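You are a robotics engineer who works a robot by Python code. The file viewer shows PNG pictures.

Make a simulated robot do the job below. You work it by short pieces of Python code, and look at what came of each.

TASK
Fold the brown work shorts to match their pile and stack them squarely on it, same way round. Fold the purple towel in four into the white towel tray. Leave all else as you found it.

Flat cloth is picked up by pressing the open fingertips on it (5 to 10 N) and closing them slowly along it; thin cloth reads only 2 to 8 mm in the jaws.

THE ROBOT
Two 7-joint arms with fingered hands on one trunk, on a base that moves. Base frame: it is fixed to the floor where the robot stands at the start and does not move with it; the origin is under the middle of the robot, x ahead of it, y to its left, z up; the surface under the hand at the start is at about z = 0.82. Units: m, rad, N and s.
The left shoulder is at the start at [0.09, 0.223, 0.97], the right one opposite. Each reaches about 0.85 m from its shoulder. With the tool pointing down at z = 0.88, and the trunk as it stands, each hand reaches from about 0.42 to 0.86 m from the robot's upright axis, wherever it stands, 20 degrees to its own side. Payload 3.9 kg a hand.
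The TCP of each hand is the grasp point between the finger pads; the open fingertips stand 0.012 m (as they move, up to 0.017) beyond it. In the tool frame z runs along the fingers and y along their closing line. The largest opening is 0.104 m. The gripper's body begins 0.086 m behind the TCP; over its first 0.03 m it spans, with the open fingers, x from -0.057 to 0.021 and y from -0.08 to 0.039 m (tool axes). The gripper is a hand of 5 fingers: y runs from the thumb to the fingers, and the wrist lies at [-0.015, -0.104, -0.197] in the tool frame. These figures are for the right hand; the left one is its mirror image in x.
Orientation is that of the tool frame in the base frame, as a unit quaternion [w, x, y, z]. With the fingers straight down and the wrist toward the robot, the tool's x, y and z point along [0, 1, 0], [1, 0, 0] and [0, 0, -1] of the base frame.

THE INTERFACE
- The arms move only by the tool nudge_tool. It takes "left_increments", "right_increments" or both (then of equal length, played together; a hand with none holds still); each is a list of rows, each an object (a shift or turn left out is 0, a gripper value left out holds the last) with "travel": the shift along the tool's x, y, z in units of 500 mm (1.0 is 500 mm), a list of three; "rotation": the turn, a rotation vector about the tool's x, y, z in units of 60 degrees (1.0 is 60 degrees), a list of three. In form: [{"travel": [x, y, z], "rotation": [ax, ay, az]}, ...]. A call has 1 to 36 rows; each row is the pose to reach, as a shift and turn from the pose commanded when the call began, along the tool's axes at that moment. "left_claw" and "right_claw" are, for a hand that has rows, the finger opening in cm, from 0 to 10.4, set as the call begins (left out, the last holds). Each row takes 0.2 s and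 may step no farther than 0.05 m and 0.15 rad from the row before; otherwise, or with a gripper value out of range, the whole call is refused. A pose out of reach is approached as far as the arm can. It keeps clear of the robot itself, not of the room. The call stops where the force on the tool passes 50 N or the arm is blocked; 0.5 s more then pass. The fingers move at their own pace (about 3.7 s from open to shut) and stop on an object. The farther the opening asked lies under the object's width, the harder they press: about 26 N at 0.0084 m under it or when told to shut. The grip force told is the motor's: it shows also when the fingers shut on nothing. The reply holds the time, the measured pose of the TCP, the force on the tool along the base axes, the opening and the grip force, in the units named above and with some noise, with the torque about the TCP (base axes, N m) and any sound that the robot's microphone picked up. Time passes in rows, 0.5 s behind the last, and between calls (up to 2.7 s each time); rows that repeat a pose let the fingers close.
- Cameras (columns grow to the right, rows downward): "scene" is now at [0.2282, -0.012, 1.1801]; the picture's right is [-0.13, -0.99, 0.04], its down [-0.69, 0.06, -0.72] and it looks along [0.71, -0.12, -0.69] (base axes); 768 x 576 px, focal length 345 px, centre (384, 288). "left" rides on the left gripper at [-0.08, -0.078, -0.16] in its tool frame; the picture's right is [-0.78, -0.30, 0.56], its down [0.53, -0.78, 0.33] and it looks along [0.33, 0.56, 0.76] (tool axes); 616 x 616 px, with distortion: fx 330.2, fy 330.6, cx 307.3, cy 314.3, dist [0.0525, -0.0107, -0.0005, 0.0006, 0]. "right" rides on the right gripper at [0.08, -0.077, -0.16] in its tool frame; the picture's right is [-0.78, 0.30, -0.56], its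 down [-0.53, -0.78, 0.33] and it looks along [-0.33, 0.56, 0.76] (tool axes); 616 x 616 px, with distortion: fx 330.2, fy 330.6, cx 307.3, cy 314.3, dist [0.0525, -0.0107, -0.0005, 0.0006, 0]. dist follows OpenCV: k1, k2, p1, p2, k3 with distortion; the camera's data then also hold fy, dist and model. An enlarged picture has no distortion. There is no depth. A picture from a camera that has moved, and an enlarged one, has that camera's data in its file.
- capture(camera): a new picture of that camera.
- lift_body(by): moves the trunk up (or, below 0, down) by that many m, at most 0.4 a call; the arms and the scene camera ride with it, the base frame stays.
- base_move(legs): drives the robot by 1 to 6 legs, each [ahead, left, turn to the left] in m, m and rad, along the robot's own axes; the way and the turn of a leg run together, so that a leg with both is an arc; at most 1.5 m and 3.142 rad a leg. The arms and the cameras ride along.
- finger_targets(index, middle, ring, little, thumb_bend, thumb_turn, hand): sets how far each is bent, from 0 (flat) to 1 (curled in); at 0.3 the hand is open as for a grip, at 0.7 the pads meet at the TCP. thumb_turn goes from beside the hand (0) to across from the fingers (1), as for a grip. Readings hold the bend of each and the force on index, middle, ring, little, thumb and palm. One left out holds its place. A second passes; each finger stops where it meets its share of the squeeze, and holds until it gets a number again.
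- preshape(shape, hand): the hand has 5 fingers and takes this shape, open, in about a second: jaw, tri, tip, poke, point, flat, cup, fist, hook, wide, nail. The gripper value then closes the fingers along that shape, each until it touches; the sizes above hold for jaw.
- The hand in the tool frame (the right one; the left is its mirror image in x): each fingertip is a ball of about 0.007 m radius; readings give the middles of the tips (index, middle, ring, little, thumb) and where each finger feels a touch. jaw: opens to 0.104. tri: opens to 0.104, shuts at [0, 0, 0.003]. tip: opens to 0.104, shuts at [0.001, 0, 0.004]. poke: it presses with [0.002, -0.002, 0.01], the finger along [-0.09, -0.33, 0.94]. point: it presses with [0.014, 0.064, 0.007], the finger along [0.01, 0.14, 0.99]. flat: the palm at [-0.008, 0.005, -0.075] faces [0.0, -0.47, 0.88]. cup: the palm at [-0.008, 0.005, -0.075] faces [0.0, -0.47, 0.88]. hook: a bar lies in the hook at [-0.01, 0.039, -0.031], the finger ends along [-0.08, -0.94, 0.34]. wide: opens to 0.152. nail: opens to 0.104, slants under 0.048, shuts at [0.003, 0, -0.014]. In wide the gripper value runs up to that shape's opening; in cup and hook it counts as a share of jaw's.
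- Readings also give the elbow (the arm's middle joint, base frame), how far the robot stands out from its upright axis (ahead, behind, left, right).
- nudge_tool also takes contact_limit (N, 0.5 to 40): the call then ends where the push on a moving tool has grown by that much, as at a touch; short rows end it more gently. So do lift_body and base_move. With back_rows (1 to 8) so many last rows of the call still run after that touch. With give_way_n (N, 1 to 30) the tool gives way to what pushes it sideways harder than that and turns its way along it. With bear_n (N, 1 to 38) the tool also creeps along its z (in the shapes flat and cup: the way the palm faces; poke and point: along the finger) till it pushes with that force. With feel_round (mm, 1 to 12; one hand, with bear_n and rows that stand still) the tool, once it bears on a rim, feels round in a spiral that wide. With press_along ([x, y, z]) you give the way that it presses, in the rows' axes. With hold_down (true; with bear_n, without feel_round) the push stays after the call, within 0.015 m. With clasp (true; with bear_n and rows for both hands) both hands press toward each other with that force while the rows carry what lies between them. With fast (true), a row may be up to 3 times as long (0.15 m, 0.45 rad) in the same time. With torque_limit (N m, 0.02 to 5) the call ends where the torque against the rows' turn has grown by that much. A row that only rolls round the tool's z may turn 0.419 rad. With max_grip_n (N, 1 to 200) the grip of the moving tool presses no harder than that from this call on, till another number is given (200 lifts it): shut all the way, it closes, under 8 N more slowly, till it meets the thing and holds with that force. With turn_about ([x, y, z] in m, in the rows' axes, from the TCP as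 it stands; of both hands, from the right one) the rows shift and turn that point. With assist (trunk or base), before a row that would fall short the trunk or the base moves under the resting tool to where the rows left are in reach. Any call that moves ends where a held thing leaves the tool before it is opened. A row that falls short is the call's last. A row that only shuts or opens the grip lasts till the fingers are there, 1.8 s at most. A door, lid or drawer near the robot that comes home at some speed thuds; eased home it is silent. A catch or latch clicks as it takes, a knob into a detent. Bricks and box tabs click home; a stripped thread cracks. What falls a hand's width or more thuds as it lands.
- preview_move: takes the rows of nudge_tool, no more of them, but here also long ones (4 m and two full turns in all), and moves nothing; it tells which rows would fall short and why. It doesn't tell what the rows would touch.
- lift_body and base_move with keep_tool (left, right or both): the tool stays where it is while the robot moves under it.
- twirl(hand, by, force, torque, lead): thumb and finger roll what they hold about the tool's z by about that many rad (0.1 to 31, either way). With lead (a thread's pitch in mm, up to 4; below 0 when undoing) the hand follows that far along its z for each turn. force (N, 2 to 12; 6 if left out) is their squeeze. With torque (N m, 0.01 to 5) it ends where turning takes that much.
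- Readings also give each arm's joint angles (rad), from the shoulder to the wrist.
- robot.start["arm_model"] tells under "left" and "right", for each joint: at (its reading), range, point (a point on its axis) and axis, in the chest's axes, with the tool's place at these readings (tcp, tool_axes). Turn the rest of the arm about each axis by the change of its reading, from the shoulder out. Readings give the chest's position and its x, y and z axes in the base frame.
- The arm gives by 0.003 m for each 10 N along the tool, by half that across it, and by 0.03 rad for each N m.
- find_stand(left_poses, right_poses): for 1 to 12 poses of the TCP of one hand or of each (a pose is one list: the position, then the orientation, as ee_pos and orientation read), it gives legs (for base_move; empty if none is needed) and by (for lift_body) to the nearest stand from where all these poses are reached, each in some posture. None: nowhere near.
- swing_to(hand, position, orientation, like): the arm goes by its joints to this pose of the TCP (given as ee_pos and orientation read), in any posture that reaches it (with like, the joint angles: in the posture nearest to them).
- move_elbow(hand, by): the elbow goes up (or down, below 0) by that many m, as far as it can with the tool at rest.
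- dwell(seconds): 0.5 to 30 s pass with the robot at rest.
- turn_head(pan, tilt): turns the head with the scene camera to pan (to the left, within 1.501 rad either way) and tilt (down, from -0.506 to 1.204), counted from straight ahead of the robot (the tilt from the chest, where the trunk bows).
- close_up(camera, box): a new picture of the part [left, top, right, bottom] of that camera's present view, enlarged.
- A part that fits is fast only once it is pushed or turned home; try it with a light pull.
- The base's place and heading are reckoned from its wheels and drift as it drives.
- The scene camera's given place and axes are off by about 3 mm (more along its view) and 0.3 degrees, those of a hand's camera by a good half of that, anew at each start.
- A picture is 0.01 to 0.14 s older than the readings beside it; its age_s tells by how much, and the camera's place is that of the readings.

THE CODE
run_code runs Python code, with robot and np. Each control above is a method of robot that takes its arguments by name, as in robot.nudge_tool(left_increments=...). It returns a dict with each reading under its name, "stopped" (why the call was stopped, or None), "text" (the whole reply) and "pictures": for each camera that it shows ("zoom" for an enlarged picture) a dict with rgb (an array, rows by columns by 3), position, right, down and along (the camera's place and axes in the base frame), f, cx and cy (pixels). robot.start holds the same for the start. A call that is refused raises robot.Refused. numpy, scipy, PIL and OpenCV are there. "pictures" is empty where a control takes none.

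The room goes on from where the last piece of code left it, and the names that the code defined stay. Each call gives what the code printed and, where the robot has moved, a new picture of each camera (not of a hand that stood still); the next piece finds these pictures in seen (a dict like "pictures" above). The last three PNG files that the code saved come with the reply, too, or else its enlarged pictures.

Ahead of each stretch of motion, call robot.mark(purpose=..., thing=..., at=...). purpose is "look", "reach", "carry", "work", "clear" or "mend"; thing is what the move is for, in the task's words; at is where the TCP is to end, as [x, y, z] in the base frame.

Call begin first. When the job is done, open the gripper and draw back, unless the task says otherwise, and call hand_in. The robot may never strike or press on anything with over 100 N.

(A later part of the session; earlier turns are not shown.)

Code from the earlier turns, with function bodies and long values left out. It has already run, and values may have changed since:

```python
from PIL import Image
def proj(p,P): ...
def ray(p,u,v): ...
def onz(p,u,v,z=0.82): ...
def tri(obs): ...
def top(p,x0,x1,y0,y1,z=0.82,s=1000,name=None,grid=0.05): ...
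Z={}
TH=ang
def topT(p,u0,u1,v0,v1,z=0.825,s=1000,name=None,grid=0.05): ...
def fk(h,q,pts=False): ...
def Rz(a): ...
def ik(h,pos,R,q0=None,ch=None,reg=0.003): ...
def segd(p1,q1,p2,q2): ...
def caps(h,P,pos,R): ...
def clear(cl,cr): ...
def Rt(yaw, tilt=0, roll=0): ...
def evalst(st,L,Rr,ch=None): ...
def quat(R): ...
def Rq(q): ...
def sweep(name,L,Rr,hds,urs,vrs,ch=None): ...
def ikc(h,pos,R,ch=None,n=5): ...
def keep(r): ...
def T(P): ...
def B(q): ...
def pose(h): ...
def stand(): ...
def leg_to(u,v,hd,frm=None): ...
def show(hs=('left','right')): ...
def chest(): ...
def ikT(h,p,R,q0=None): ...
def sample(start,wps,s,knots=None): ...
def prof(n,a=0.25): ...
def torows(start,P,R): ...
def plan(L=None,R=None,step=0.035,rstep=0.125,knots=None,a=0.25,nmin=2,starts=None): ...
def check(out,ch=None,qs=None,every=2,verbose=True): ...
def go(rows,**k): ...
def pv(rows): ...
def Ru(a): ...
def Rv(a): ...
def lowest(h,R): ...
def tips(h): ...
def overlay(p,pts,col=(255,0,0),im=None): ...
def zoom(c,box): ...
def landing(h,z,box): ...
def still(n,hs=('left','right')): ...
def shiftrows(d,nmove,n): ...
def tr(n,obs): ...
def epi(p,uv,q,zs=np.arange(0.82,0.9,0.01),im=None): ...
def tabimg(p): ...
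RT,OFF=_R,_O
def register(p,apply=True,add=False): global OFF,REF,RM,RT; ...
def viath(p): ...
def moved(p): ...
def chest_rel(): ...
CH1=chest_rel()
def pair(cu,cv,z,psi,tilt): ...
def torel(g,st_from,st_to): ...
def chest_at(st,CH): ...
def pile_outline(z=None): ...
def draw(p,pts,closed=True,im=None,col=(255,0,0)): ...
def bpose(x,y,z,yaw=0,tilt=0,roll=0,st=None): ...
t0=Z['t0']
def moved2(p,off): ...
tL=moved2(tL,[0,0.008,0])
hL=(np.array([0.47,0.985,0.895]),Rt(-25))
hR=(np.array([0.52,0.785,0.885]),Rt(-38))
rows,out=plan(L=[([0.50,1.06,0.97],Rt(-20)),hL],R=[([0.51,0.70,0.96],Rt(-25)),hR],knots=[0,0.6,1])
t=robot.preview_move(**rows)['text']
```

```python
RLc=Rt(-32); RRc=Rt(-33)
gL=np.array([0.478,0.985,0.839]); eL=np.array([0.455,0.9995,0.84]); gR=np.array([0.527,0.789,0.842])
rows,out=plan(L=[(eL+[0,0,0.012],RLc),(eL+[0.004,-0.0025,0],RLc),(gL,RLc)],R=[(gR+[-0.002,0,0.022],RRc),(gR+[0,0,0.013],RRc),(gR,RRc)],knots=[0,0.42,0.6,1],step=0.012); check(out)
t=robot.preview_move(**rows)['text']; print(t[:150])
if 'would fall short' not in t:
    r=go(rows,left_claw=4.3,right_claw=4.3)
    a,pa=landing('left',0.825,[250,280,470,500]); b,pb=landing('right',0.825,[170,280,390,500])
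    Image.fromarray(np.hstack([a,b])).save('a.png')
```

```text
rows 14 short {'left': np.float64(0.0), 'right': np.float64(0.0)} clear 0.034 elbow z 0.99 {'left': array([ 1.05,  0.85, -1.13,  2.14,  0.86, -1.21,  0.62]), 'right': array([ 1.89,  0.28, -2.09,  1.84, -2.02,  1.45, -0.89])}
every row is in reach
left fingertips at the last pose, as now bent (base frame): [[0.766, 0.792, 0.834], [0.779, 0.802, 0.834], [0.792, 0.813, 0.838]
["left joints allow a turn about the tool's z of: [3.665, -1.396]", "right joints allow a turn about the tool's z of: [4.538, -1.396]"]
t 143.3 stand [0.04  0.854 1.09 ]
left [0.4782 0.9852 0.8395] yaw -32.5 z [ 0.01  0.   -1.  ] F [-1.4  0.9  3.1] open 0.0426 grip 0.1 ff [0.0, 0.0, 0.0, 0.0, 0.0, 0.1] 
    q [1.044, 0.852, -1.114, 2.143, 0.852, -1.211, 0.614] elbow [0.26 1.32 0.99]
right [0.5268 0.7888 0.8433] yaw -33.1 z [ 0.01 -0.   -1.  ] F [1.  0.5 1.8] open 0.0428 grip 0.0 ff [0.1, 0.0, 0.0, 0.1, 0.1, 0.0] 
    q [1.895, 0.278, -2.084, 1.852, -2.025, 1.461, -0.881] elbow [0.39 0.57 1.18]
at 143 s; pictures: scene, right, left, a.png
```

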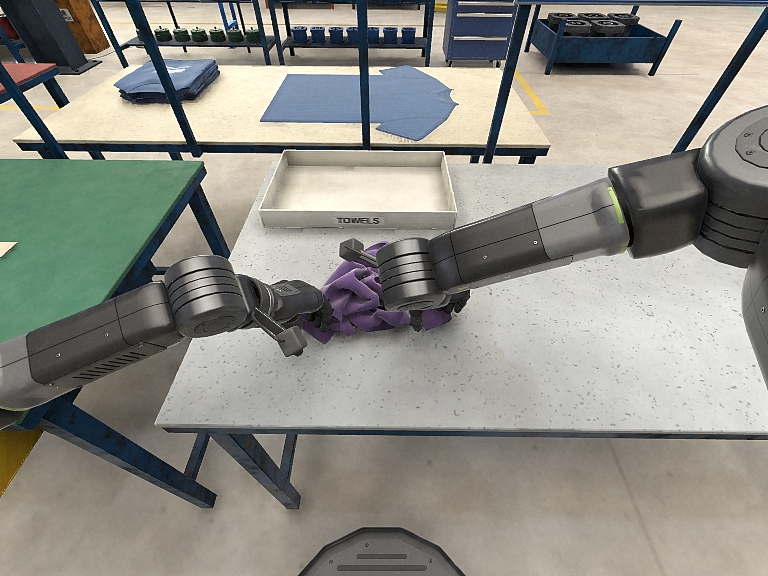

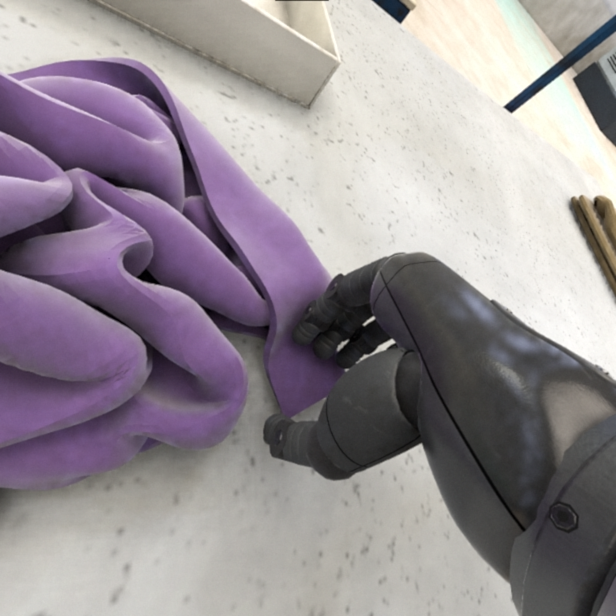

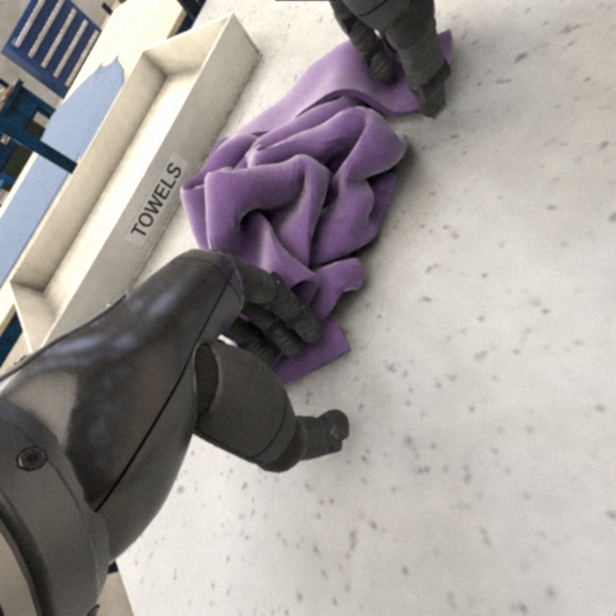

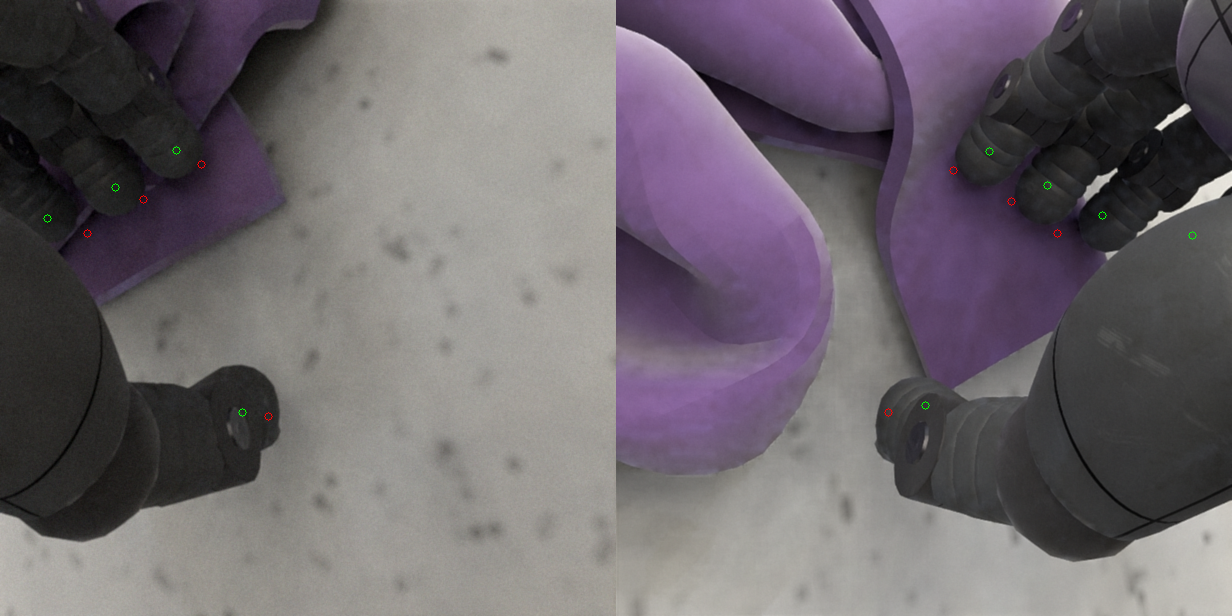

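```python
a=zoom('scene',[280,280,380,355]); b=zoom('left',[220,240,390,410])
Image.fromarray(np.hstack([a['rgb'],b['rgb'][:576]])).save('a.png'); print(tips('left'),tips('right'))
print(T(onz(seen['left'],351,350,0.823)),T(onz(seen['left'],285,385,0.823)),T(onz(seen['left'],332,313,0.825)))
```

```text
[[0.4984 0.9649 0.8354]
 [0.508  0.9793 0.8362]
 [0.5181 0.9937 0.84  ]
 [0.5276 1.005  0.8522]
 [0.4528 1.0012 0.8357]] [[0.5533 0.7788 0.8404]
 [0.5451 0.7635 0.8394]
 [0.5366 0.7515 0.8424]
 [0.5281 0.7369 0.855 ]
 [0.5028 0.8046 0.8402]]
[0.4756 0.9621 0.823 ] [0.5068 1.0047 0.823 ] [0.5008 0.9472 0.825 ]
at 143 s; pictures: a.png
```

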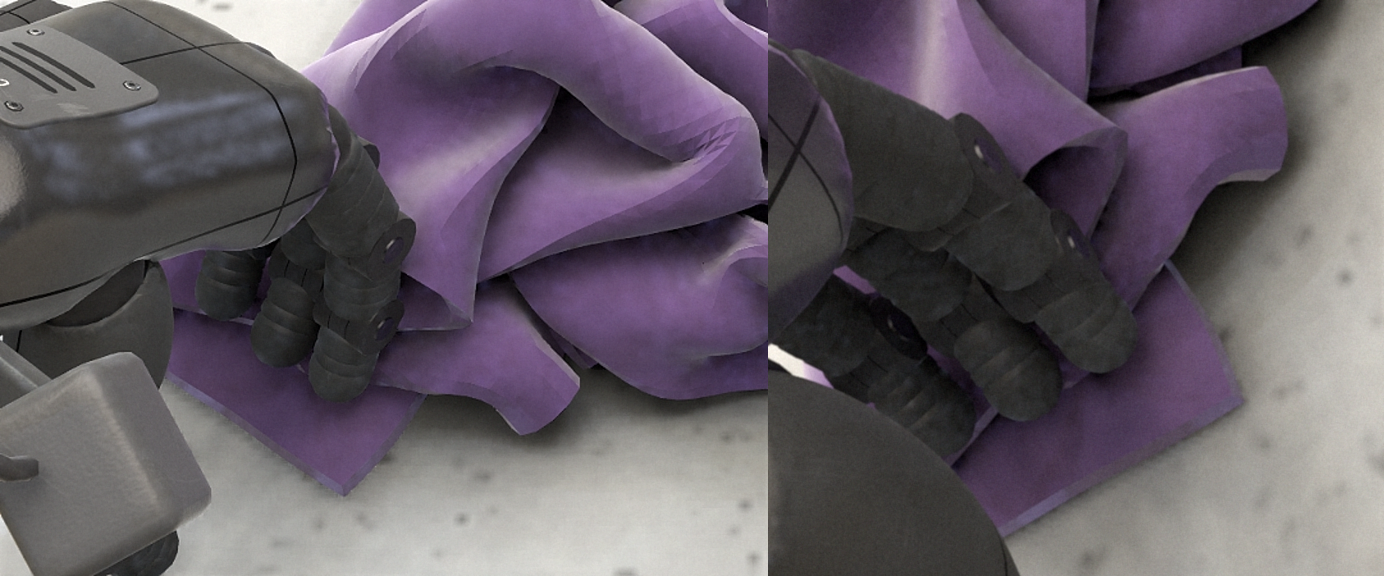

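```python
robot.mark(purpose='work',thing='purple towel',at=B(pose('right')[0]).tolist())
r=go(still(5,['right']),bear_n=7)
r=go(still(11,['right']),bear_n=7,right_claw=0)
b=zoom('right',[170,280,390,500]); a=zoom('left',[330,0,480,150]); Image.fromarray(np.hstack([a['rgb'],b['rgb']])).save('a.png')
```

```text
["right joints allow a turn about the tool's z of: [4.538, -1.396]"]
t 144.9 stand [0.04  0.854 1.09 ]
right [0.5275 0.7888 0.8407] yaw -33.2 z [ 0.01  0.   -1.  ] F [-0.   0.1  6.2] open 0.0417 grip 0.2 ff [0.0, 0.1, 0.0, 0.1, 0.0, 0.0] 
    q [1.888, 0.276, -2.087, 1.847, -2.032, 1.457, -0.878] elbow [0.39 0.57 1.18]
["right joints allow a turn about the tool's z of: [4.538, -1.396]"]
t 148.7 stand [0.04  0.854 1.09 ]
right [0.5274 0.7887 0.8398] yaw -33.2 z [ 0.01  0.   -1.  ] F [ 0.1 -1.4  6.6] open 0.0 grip 26.1 ff [0.0, 0.0, 0.0, 0.1, 0.1, 0.0] 
    q [1.887, 0.278, -2.086, 1.845, -2.03, 1.456, -0.881] elbow [0.39 0.57 1.18]
at 149 s; pictures: scene, right, a.png
```

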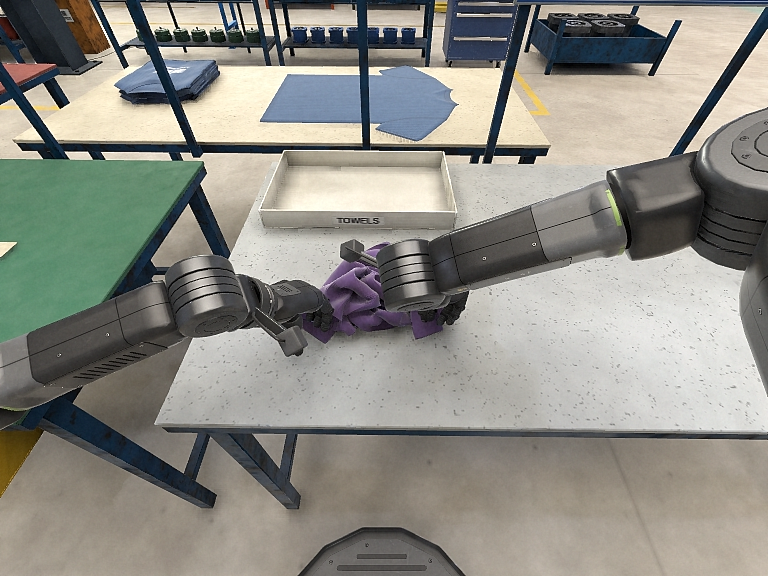

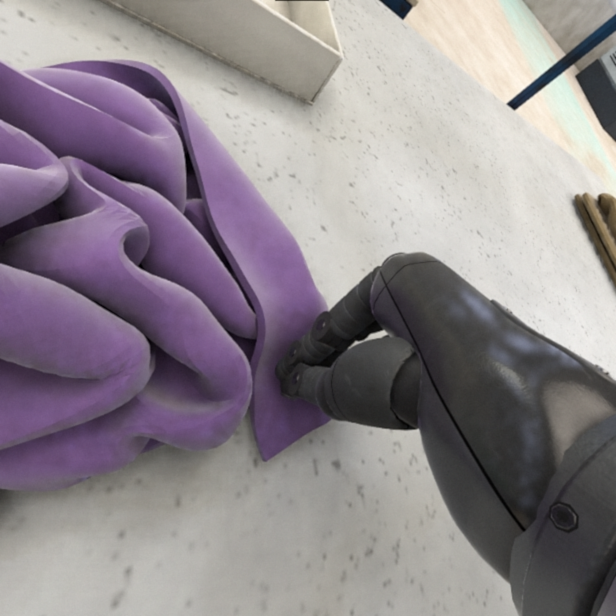

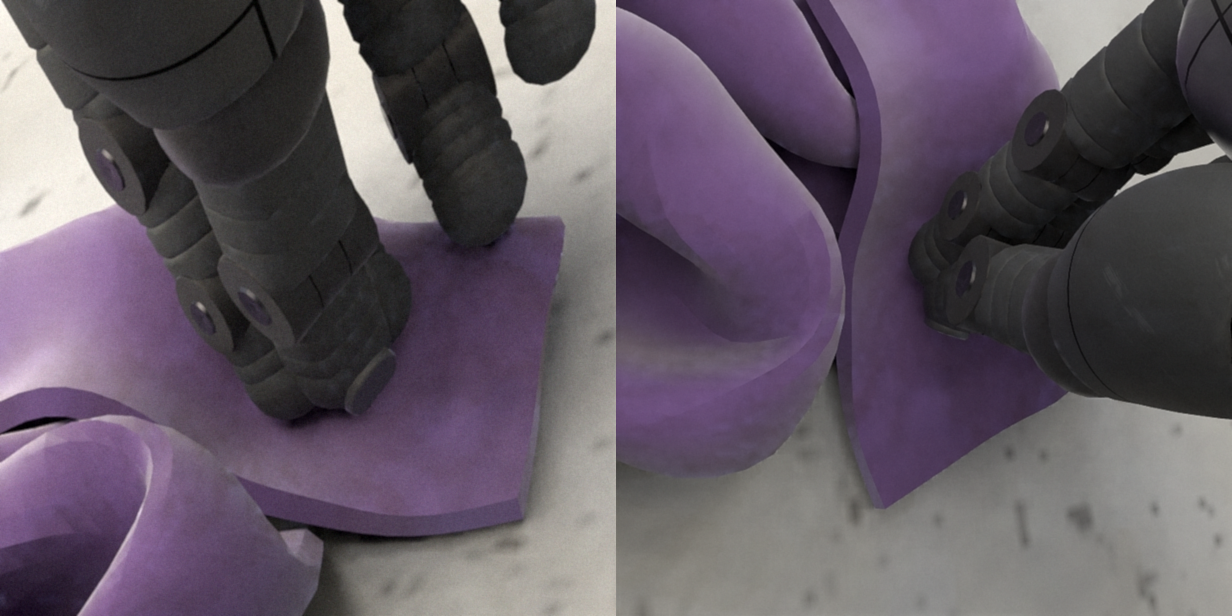

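```python
robot.mark(purpose='mend',thing='purple towel',at=B(pose('right')[0]).tolist())
C1=tr('C1',[(b,267,507),(a,523,518)]); F1=T(onz(a,563,218,0.828)); print(F1)
pr,Rr=pose('right'); RRc=Rt(-33,5,-5)
y=RRc[:,1].copy(); y[2]=0; y/=np.linalg.norm(y)
gR=np.array([C1[0],C1[1],0.842])+y*(0.007+0.028); print(gR)
rows,out=plan(R=[(pr+[0,0,0.014],Rr)],nmin=2); r=go(rows)
rows,out=plan(R=[(gR+[0,0,0.012],RRc),(gR,RRc)],knots=[0,0.75,1],nmin=9,a=0.1); check(out)
r=go(rows,right_claw=4.3); r=go(still(5,['right']),bear_n=8); print(tips('right'))
b=zoom('right',[170,280,390,500]); a=zoom('left',[330,0,480,150]); Image.fromarray(np.hstack([a['rgb'],b['rgb']])).save('a.png')
```

```text
C1 [0.4867 0.8098 0.8246] [array([1. , 0.2]), array([-0.9,  1.2])]
[0.5061 0.7567 0.828 ]
[0.516  0.7907 0.842 ]
["right joints allow a turn about the tool's z of: [4.538, -1.396]"]
t 149.4 stand [0.04  0.854 1.09 ]
right [0.5268 0.789  0.8502] yaw -33.1 z [ 0.  0. -1.] F [0.5 0.1 0. ] open 0.0 grip 26.3 ff [0.0, 0.0, 0.0, 0.1, 0.0, 0.0] 
    q [1.908, 0.286, -2.072, 1.857, -2.009, 1.464, -0.895] elbow [0.39 0.56 1.18]
rows 9 short {'left': np.float64(0.0), 'right': np.float64(0.0)} clear 0.016 elbow z 0.99 {'left': array([ 1.04,  0.85, -1.12,  2.14,  0.85, -1.21,  0.61]), 'right': array([ 1.9 ,  0.19, -2.11,  1.83, -2.  ,  1.56, -0.87])}
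["right joints allow a turn about the tool's z of: [4.363, -1.571]"]
t 151.8 stand [0.04  0.854 1.09 ]
right [0.5165 0.791  0.8416] yaw -32.9 z [ 0.02 -0.12 -0.99] F [0.5 0.1 1.3] open 0.0423 grip 0.0 ff [0.1, 0.0, 0.0, 0.1, 0.0, 0.0] 
    q [1.881, 0.199, -2.08, 1.841, -2.019, 1.59, -0.874] elbow [0.4  0.59 1.17]
["right joints allow a turn about the tool's z of: [4.363, -1.571]"]
t 153.4 stand [0.04  0.854 1.09 ]
right [0.5173 0.7903 0.8382] yaw -33.0 z [ 0.03 -0.13 -0.99] F [0.  0.5 6. ] open 0.0433 grip 0.0 ff [0.0, 0.0, 0.1, 0.0, 0.0, 0.0] 
    q [1.873, 0.197, -2.089, 1.838, -2.032, 1.588, -0.867] elbow [0.4  0.59 1.17]
[[0.5449 0.7795 0.8372]
 [0.5348 0.7651 0.838 ]
 [0.5261 0.7512 0.8436]
 [0.5197 0.7392 0.8571]
 [0.4924 0.8073 0.8327]]
at 153 s; pictures: scene, right, a.png
```

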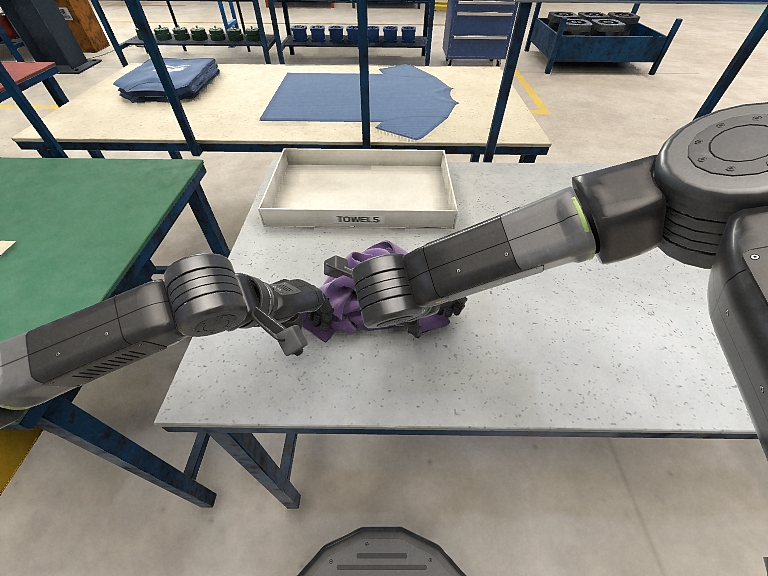

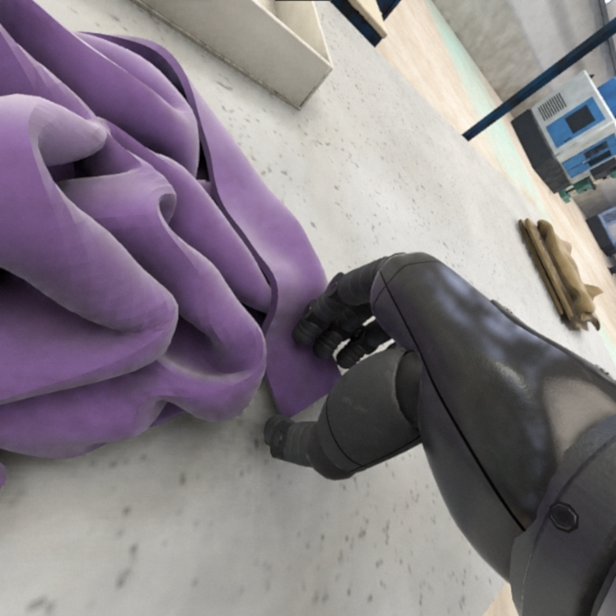

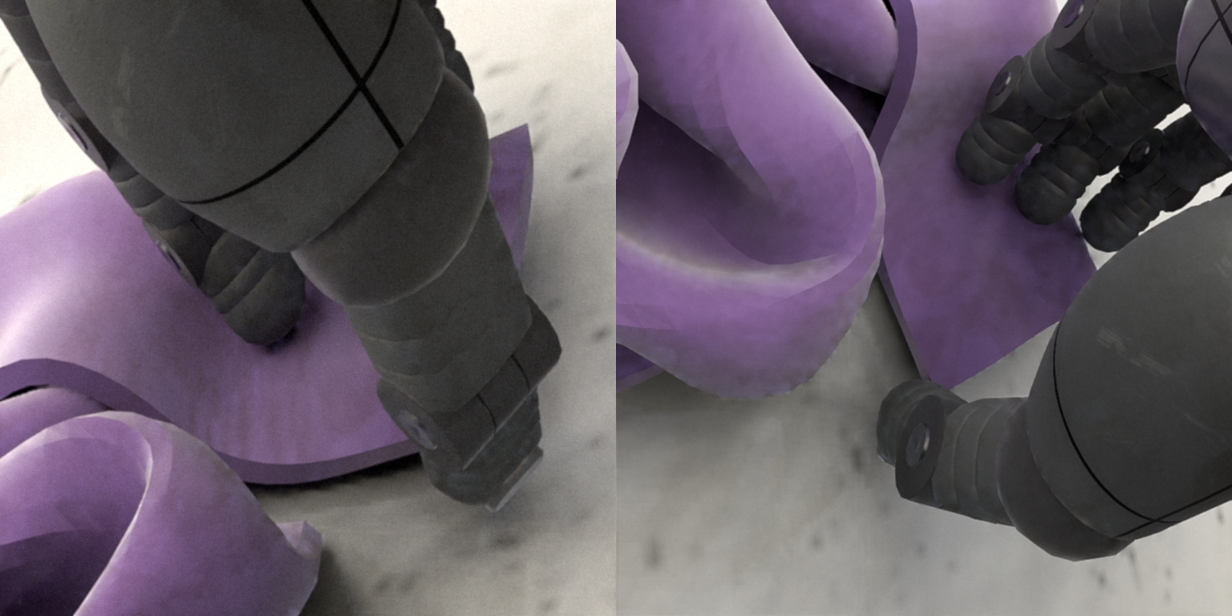

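```python
pr,Rr=pose('right'); piv=tips('right')[0]; Rn=Rt(-33,11,-5); pn=piv+Rn@Rr.T@(pr-piv)-[0,0,0.001]
rows,out=plan(R=[(pn,Rn)],nmin=3); check(out); r=go(rows); r=go(still(4,['right']),bear_n=8); print(tips('right'))
Rr=pose('right')[1]; d=Rr.T@(y*0.012)
r=go({'right_increments':shiftrows(d,7,11)},bear_n=8,right_claw=0); print(tips('right'))
b=zoom('right',[170,280,390,500]); a=zoom('left',[330,0,480,150]); Image.fromarray(np.hstack([a['rgb'],b['rgb']])).save('a.png')
```

```text
rows 3 short {'left': np.float64(0.0), 'right': np.float64(0.0)} clear 0.001 elbow z 0.99 {'left': array([ 1.05,  0.85, -1.11,  2.14,  0.86, -1.21,  0.61]), 'right': array([ 1.86,  0.14, -2.13,  1.84, -2.09,  1.64, -0.8 ])}
["right joints allow a turn about the tool's z of: [4.363, -1.571]"]
t 154.5 stand [0.04  0.854 1.09 ]
right [0.5162 0.7912 0.8373] yaw -33.0 z [ 0.11 -0.17 -0.98] F [-1.4  1.6 11.7] open 0.0433 grip 0.0 ff [0.1, 0.1, 0.0, 0.1, 8.6, 0.0] 
    q [1.869, 0.152, -2.121, 1.854, -2.082, 1.642, -0.794] elbow [0.4  0.61 1.17]
["right joints allow a turn about the tool's z of: [4.363, -1.571]"]
t 155.7 stand [0.04  0.854 1.09 ]
right [0.516  0.7911 0.8372] yaw -33.0 z [ 0.1  -0.17 -0.98] F [-1.1  0.3  8.4] open 0.0442 grip 0.0 ff [0.1, 0.1, 0.1, 0.1, 6.3, 0.1] 
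    q [1.869, 0.148, -2.121, 1.854, -2.08, 1.644, -0.794] elbow [0.4  0.61 1.17]
[[0.544  0.7798 0.8389]
 [0.5348 0.7663 0.8393]
 [0.5243 0.7524 0.845 ]
 [0.517  0.7409 0.8585]
 [0.4922 0.8061 0.8295]]
["right joints allow a turn about the tool's z of: [4.363, -1.571]"]
t 158.5 stand [0.04  0.854 1.09 ]
right [0.5261 0.7842 0.8381] yaw -32.9 z [ 0.11 -0.17 -0.98] F [-1.3 -0.7  7.9] open 0.0 grip 25.9 ff [0.1, 0.0, 0.0, 0.1, 0.1, 0.0] 
    q [1.874, 0.166, -2.129, 1.836, -2.091, 1.627, -0.82] elbow [0.4  0.6  1.17]
[[0.5395 0.7836 0.837 ]
 [0.5282 0.7748 0.8338]
 [0.5122 0.76   0.8401]
 [0.505  0.7482 0.8545]
 [0.5272 0.7884 0.8343]]
at 158 s; pictures: scene, right, a.png
```

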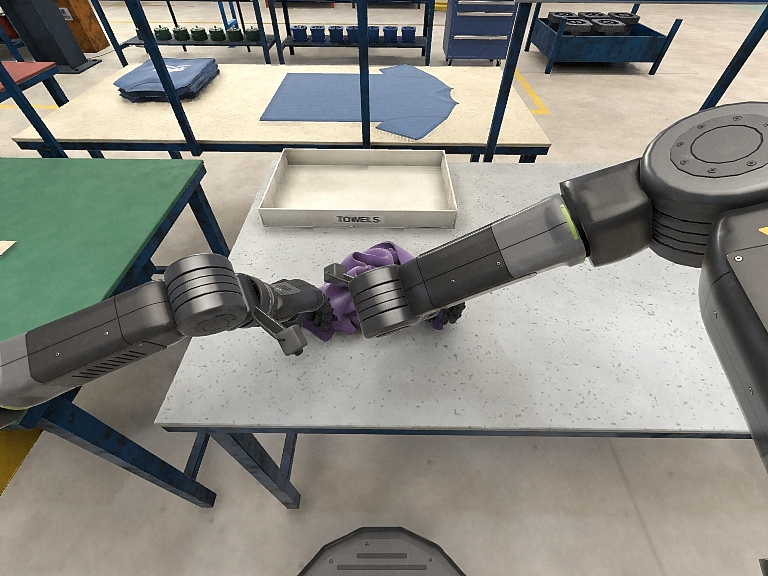

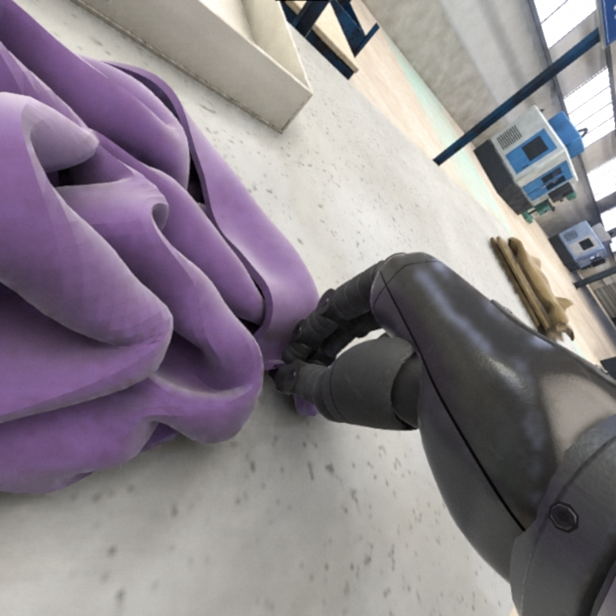

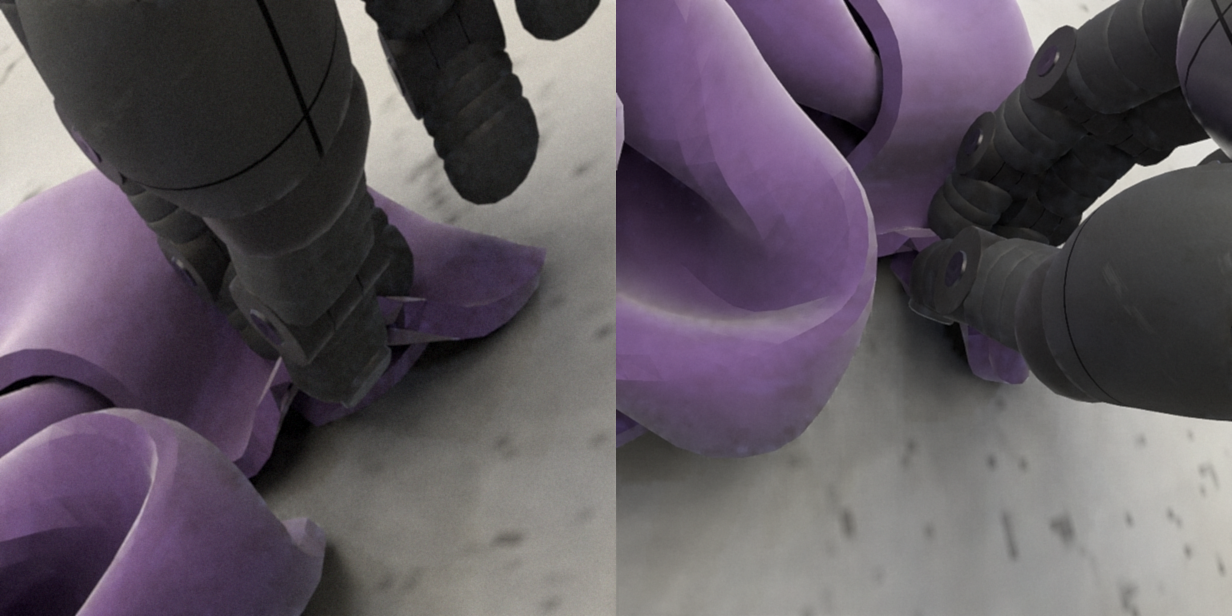

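```python
robot.mark(purpose='work',thing='purple towel',at=B([0.5,0.6,0.97]).tolist())
pr,Rr=pose('right')
rows,out=plan(R=[(pr+[0,-0.01,0.04],Rt(-36,8,0)),(pr+[-0.01,-0.07,0.09],Rt(-50,4,0))],step=0.015); r=go(rows)
b=zoom('right',[170,280,390,500]); a=zoom('scene',[380,230,540,350]); Image.fromarray(np.hstack([a['rgb'],b['rgb'][:576]])).save('a.png')
```

```text
["right joints allow a turn about the tool's z of: [4.363, -1.745]"]
t 162.2 stand [0.04  0.854 1.09 ]
right [0.5162 0.7135 0.925 ] yaw -49.9 z [ 0.04 -0.05 -1.  ] F [ 0.2  0.4 -0.1] open 0.0 grip 23.7 ff [0.0, 0.0, 0.1, 0.0, 0.1, 0.0] 
    q [2.04, 0.443, -2.0, 1.958, -1.861, 1.709, -0.792] elbow [0.37 0.51 1.22]
at 162 s; pictures: scene, right, a.png
```

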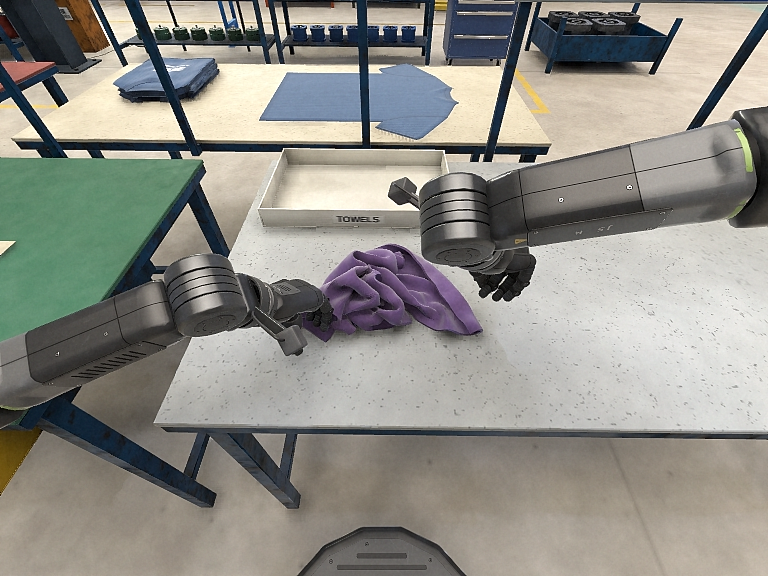

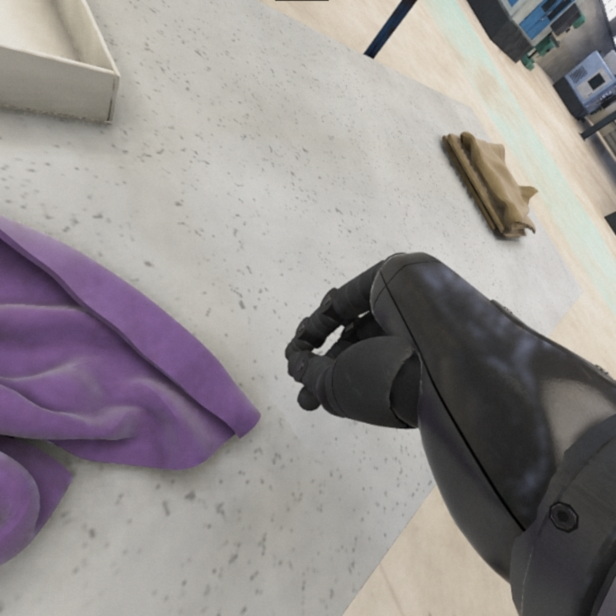

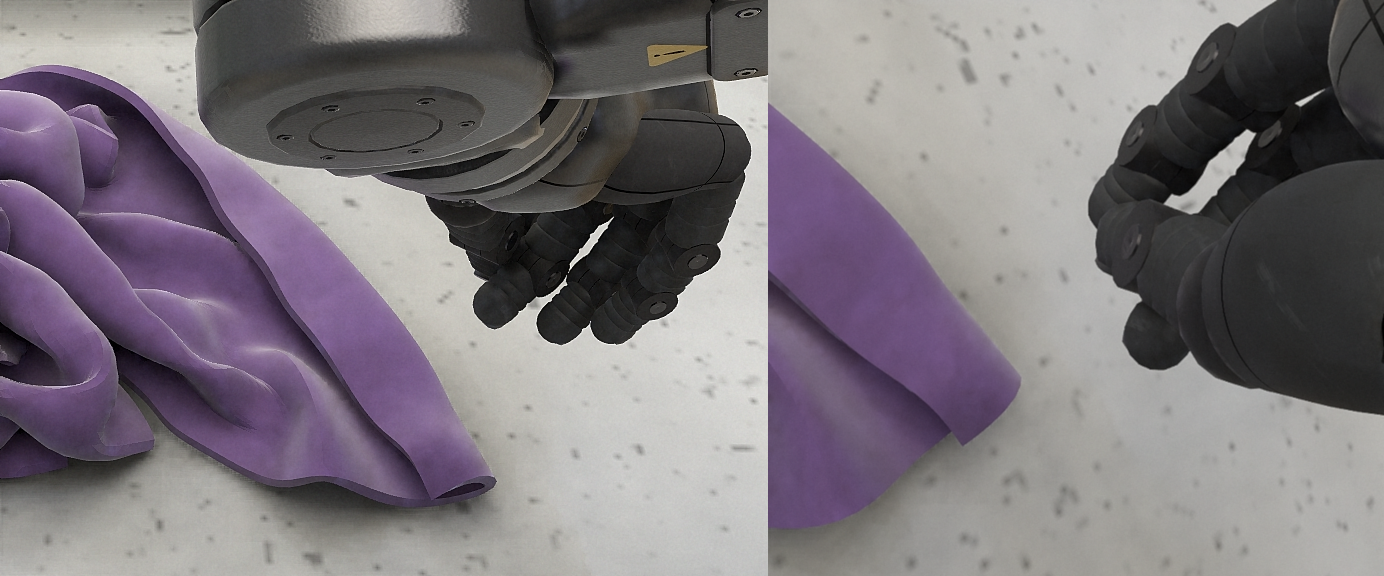

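```python
S10=robot.capture(camera='scene')['pictures']['scene']
im=np.hstack([topT(a,0.44,0.72,0.62,0.9,z=0.826,s=2500,grid=0.02),topT(seen['right'],0.44,0.72,0.62,0.9,z=0.826,s=2500,grid=0.02)]); Image.fromarray(im).save('a.png')
tr('tip',[(a,428,497),(b,195,445)]); tr('fold end',[(a,495,480),(b,252,378)])
```

```text
tip [0.4923 0.719  0.8317] [array([ 1.1, -0.5]), array([-1.3,  1.1])]
fold end [0.5006 0.6941 0.8306] [array([-0.1, -0. ]), array([ 0.1, -0. ])]
at 162 s; pictures: a.png
```

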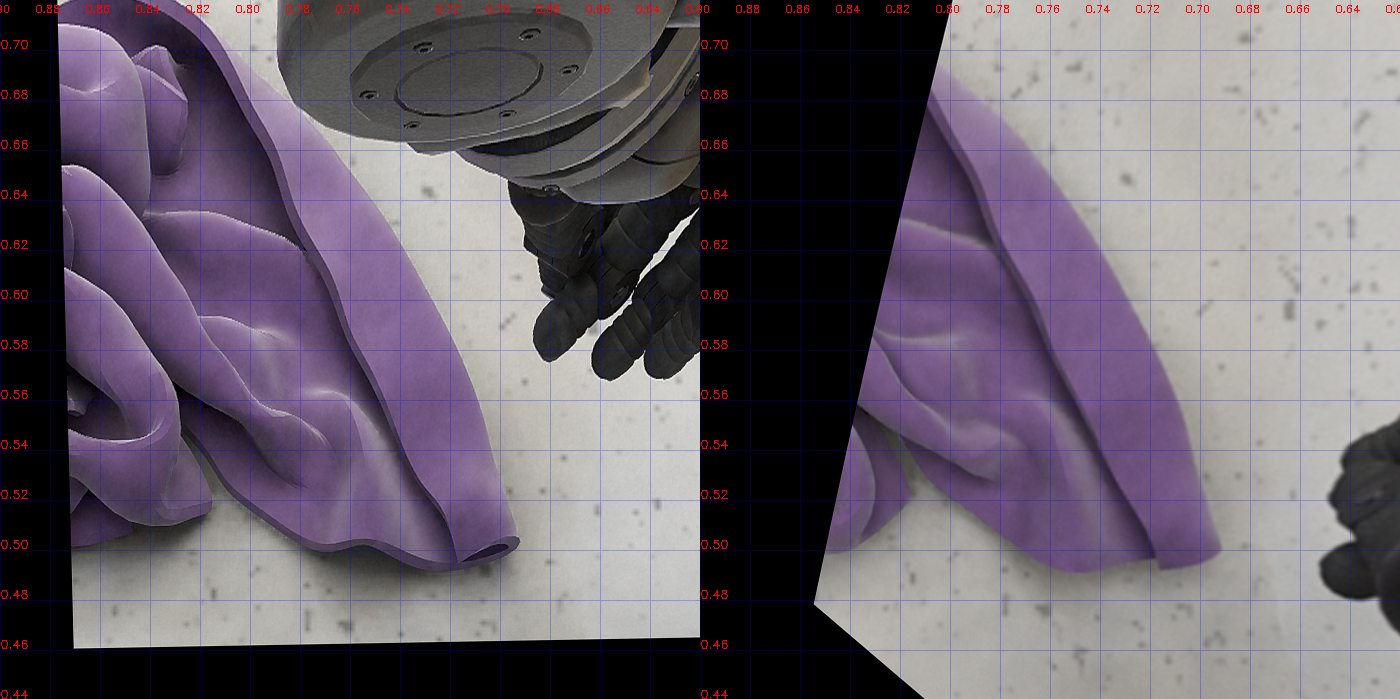

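```python
pl,Rl=pose('left'); RLp=Rt(-34,-3,8); yl=np.array([0.81,-0.59,0])
pin=pl-0.012*yl; pin[2]=0.8385
RRc=Rt(-74,-3,3); gR=np.array([0.532,0.725,0.842])
rows,out=plan(L=[(pl+[0,0,0.012],Rl),(pin+[0,0,0.008],RLp),(pin,RLp)],R=[(gR+[-0.006,-0.004,0.06],Rt(-60,0,2)),(gR+[0,0,0.025],RRc),(gR,RRc)],knots=[0,0.3,0.7,1],nmin=13); check(out)
t=robot.preview_move(**rows)['text']; print(t[:150])
if 'would fall short' not in t:
    robot.mark(purpose='reach',thing='purple towel',at=B(gR).tolist())
    r=go(rows,right_claw=6.2); r=go(still(5),bear_n=7); print(tips('left'),tips('right'))
    a=zoom('left',[220,270,440,490]); b=zoom('right',[170,280,390,500])
    Image.fromarray(np.hstack([a['rgb'],b['rgb']])).save('a.png')
```

```text
rows 13 short {'left': np.float64(0.0), 'right': np.float64(0.0)} clear 0.100 elbow z 0.99 {'left': array([ 1.09,  0.82, -1.17,  2.18,  0.79, -1.35,  0.6 ]), 'right': array([ 1.83,  0.35, -2.01,  1.7 , -1.79,  1.68, -0.48])}
every row is in reach
left fingertips at the last pose, as now bent (base frame): [[0.761, 0.799, 0.832], [0.775, 0.808, 0.834], [0.787, 0.818, 0.84],
["left joints allow a turn about the tool's z of: [3.316, -0.873]", "right joints allow a turn about the tool's z of: [3.84, -2.094]"]
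t 165.2 stand [0.04  0.854 1.09 ]
left [0.4678 0.991  0.8383] yaw -33.8 z [ 0.03  0.14 -0.99] F [0.  0.3 0.7] open 0.0424 grip 0.2 ff [0.1, 0.0, 0.0, 0.0, 0.0, 0.0] 
    q [1.084, 0.82, -1.176, 2.19, 0.775, -1.34, 0.618] elbow [0.27 1.31 0.99]
right [0.532  0.7247 0.8414] yaw -74.2 z [ 0.03  0.06 -1.  ] F [0.1 0.3 0.1] open 0.0625 grip 0.0 ff [0.0, 0.0, 0.1, 0.1, 0.1, 0.1] 
    q [1.815, 0.354, -2.004, 1.698, -1.794, 1.682, -0.473] elbow [0.39 0.54 1.16]
["left joints allow a turn about the tool's z of: [3.316, -0.873]", "right joints allow a turn about the tool's z of: [3.84, -2.094]"]
t 166.7 stand [0.04  0.854 1.09 ]
left [0.4687 0.9914 0.8352] yaw -33.8 z [ 0.04  0.13 -0.99] F [-1.1 -0.3  6.5] open 0.0437 grip 0.0 ff [0.0, 0.1, 0.0, 0.1, 0.0, 0.0] 
    q [1.075, 0.822, -1.18, 2.183, 0.763, -1.323, 0.613] elbow [0.27 1.31 0.99]
right [0.5325 0.7255 0.8331] yaw -74.3 z [ 0.04  0.05 -1.  ] F [-0.1 -0.   7.2] open 0.0628 grip 0.1 ff [0.1, 6.5, 0.0, 0.0, 0.0, 0.0] 
    q [1.798, 0.342, -2.012, 1.679, -1.808, 1.676, -0.469] elbow [0.39 0.55 1.15]
[[0.4883 0.9714 0.8289]
 [0.4996 0.9863 0.8318]
 [0.5088 0.9986 0.8381]
 [0.5181 1.0079 0.8519]
 [0.4439 1.0085 0.8329]] [[0.5483 0.6908 0.8277]
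 [0.5319 0.6866 0.8273]
 [0.5157 0.6816 0.8302]
 [0.5024 0.6748 0.8409]
 [0.5225 0.7631 0.831 ]]
at 167 s; pictures: scene, right, left, a.png
```

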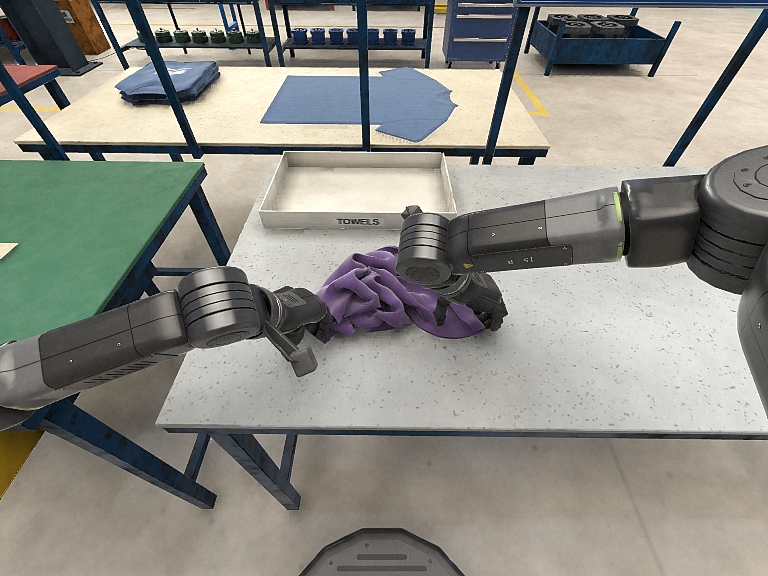

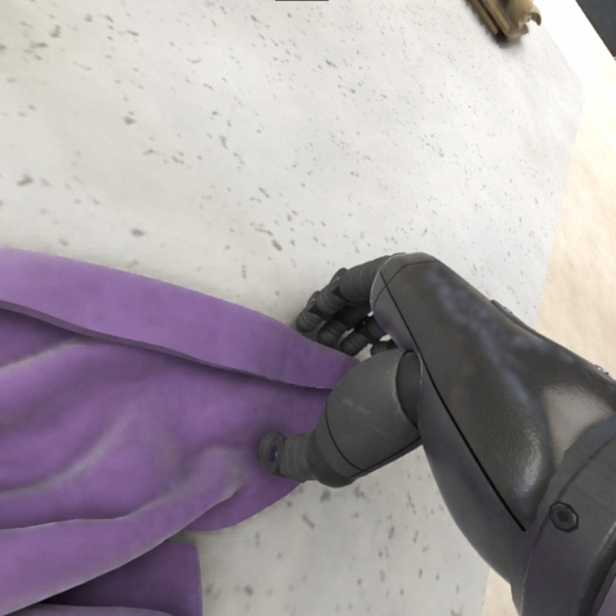

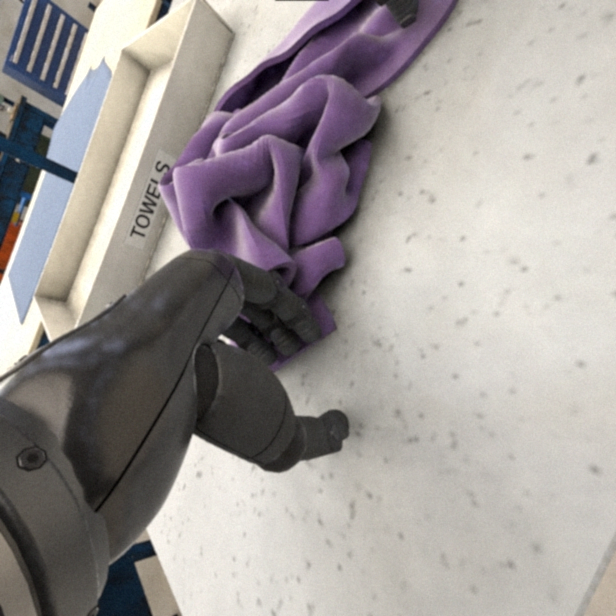

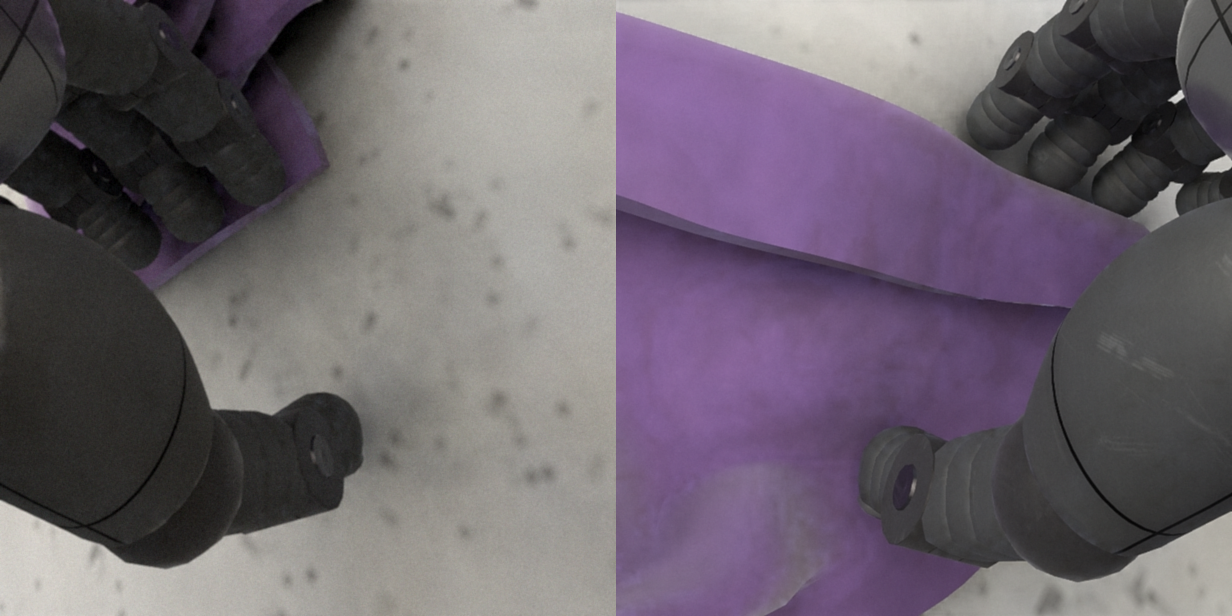

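```python
robot.mark(purpose='work',thing='purple towel',at=B(pose('right')[0]).tolist())
r=go({'right_increments':shiftrows([0,-0.015,0],10,15)},bear_n=8,right_claw=0); print(tips('right'))
b=zoom('right',[170,280,390,500]); a=zoom('scene',[400,260,520,350]); Image.fromarray(np.hstack([a['rgb'],b['rgb'][:576]])).save('a.png')
```

```text
["right joints allow a turn about the tool's z of: [3.84, -2.094]"]
t 170.3 stand [0.04  0.854 1.09 ]
right [0.529  0.7411 0.8322] yaw -74.2 z [ 0.03  0.07 -1.  ] F [-0.4  1.1  6.5] open 0.0 grip 25.9 ff [0.1, 0.1, 0.0, 0.1, 0.0, 0.0] 
    q [1.789, 0.312, -1.998, 1.67, -1.798, 1.679, -0.449] elbow [0.39 0.56 1.15]
[[0.5356 0.7411 0.8289]
 [0.5189 0.7347 0.8275]
 [0.5027 0.7337 0.8309]
 [0.4893 0.7274 0.8419]
 [0.5251 0.7574 0.8298]]
at 170 s; pictures: scene, right, a.png
```

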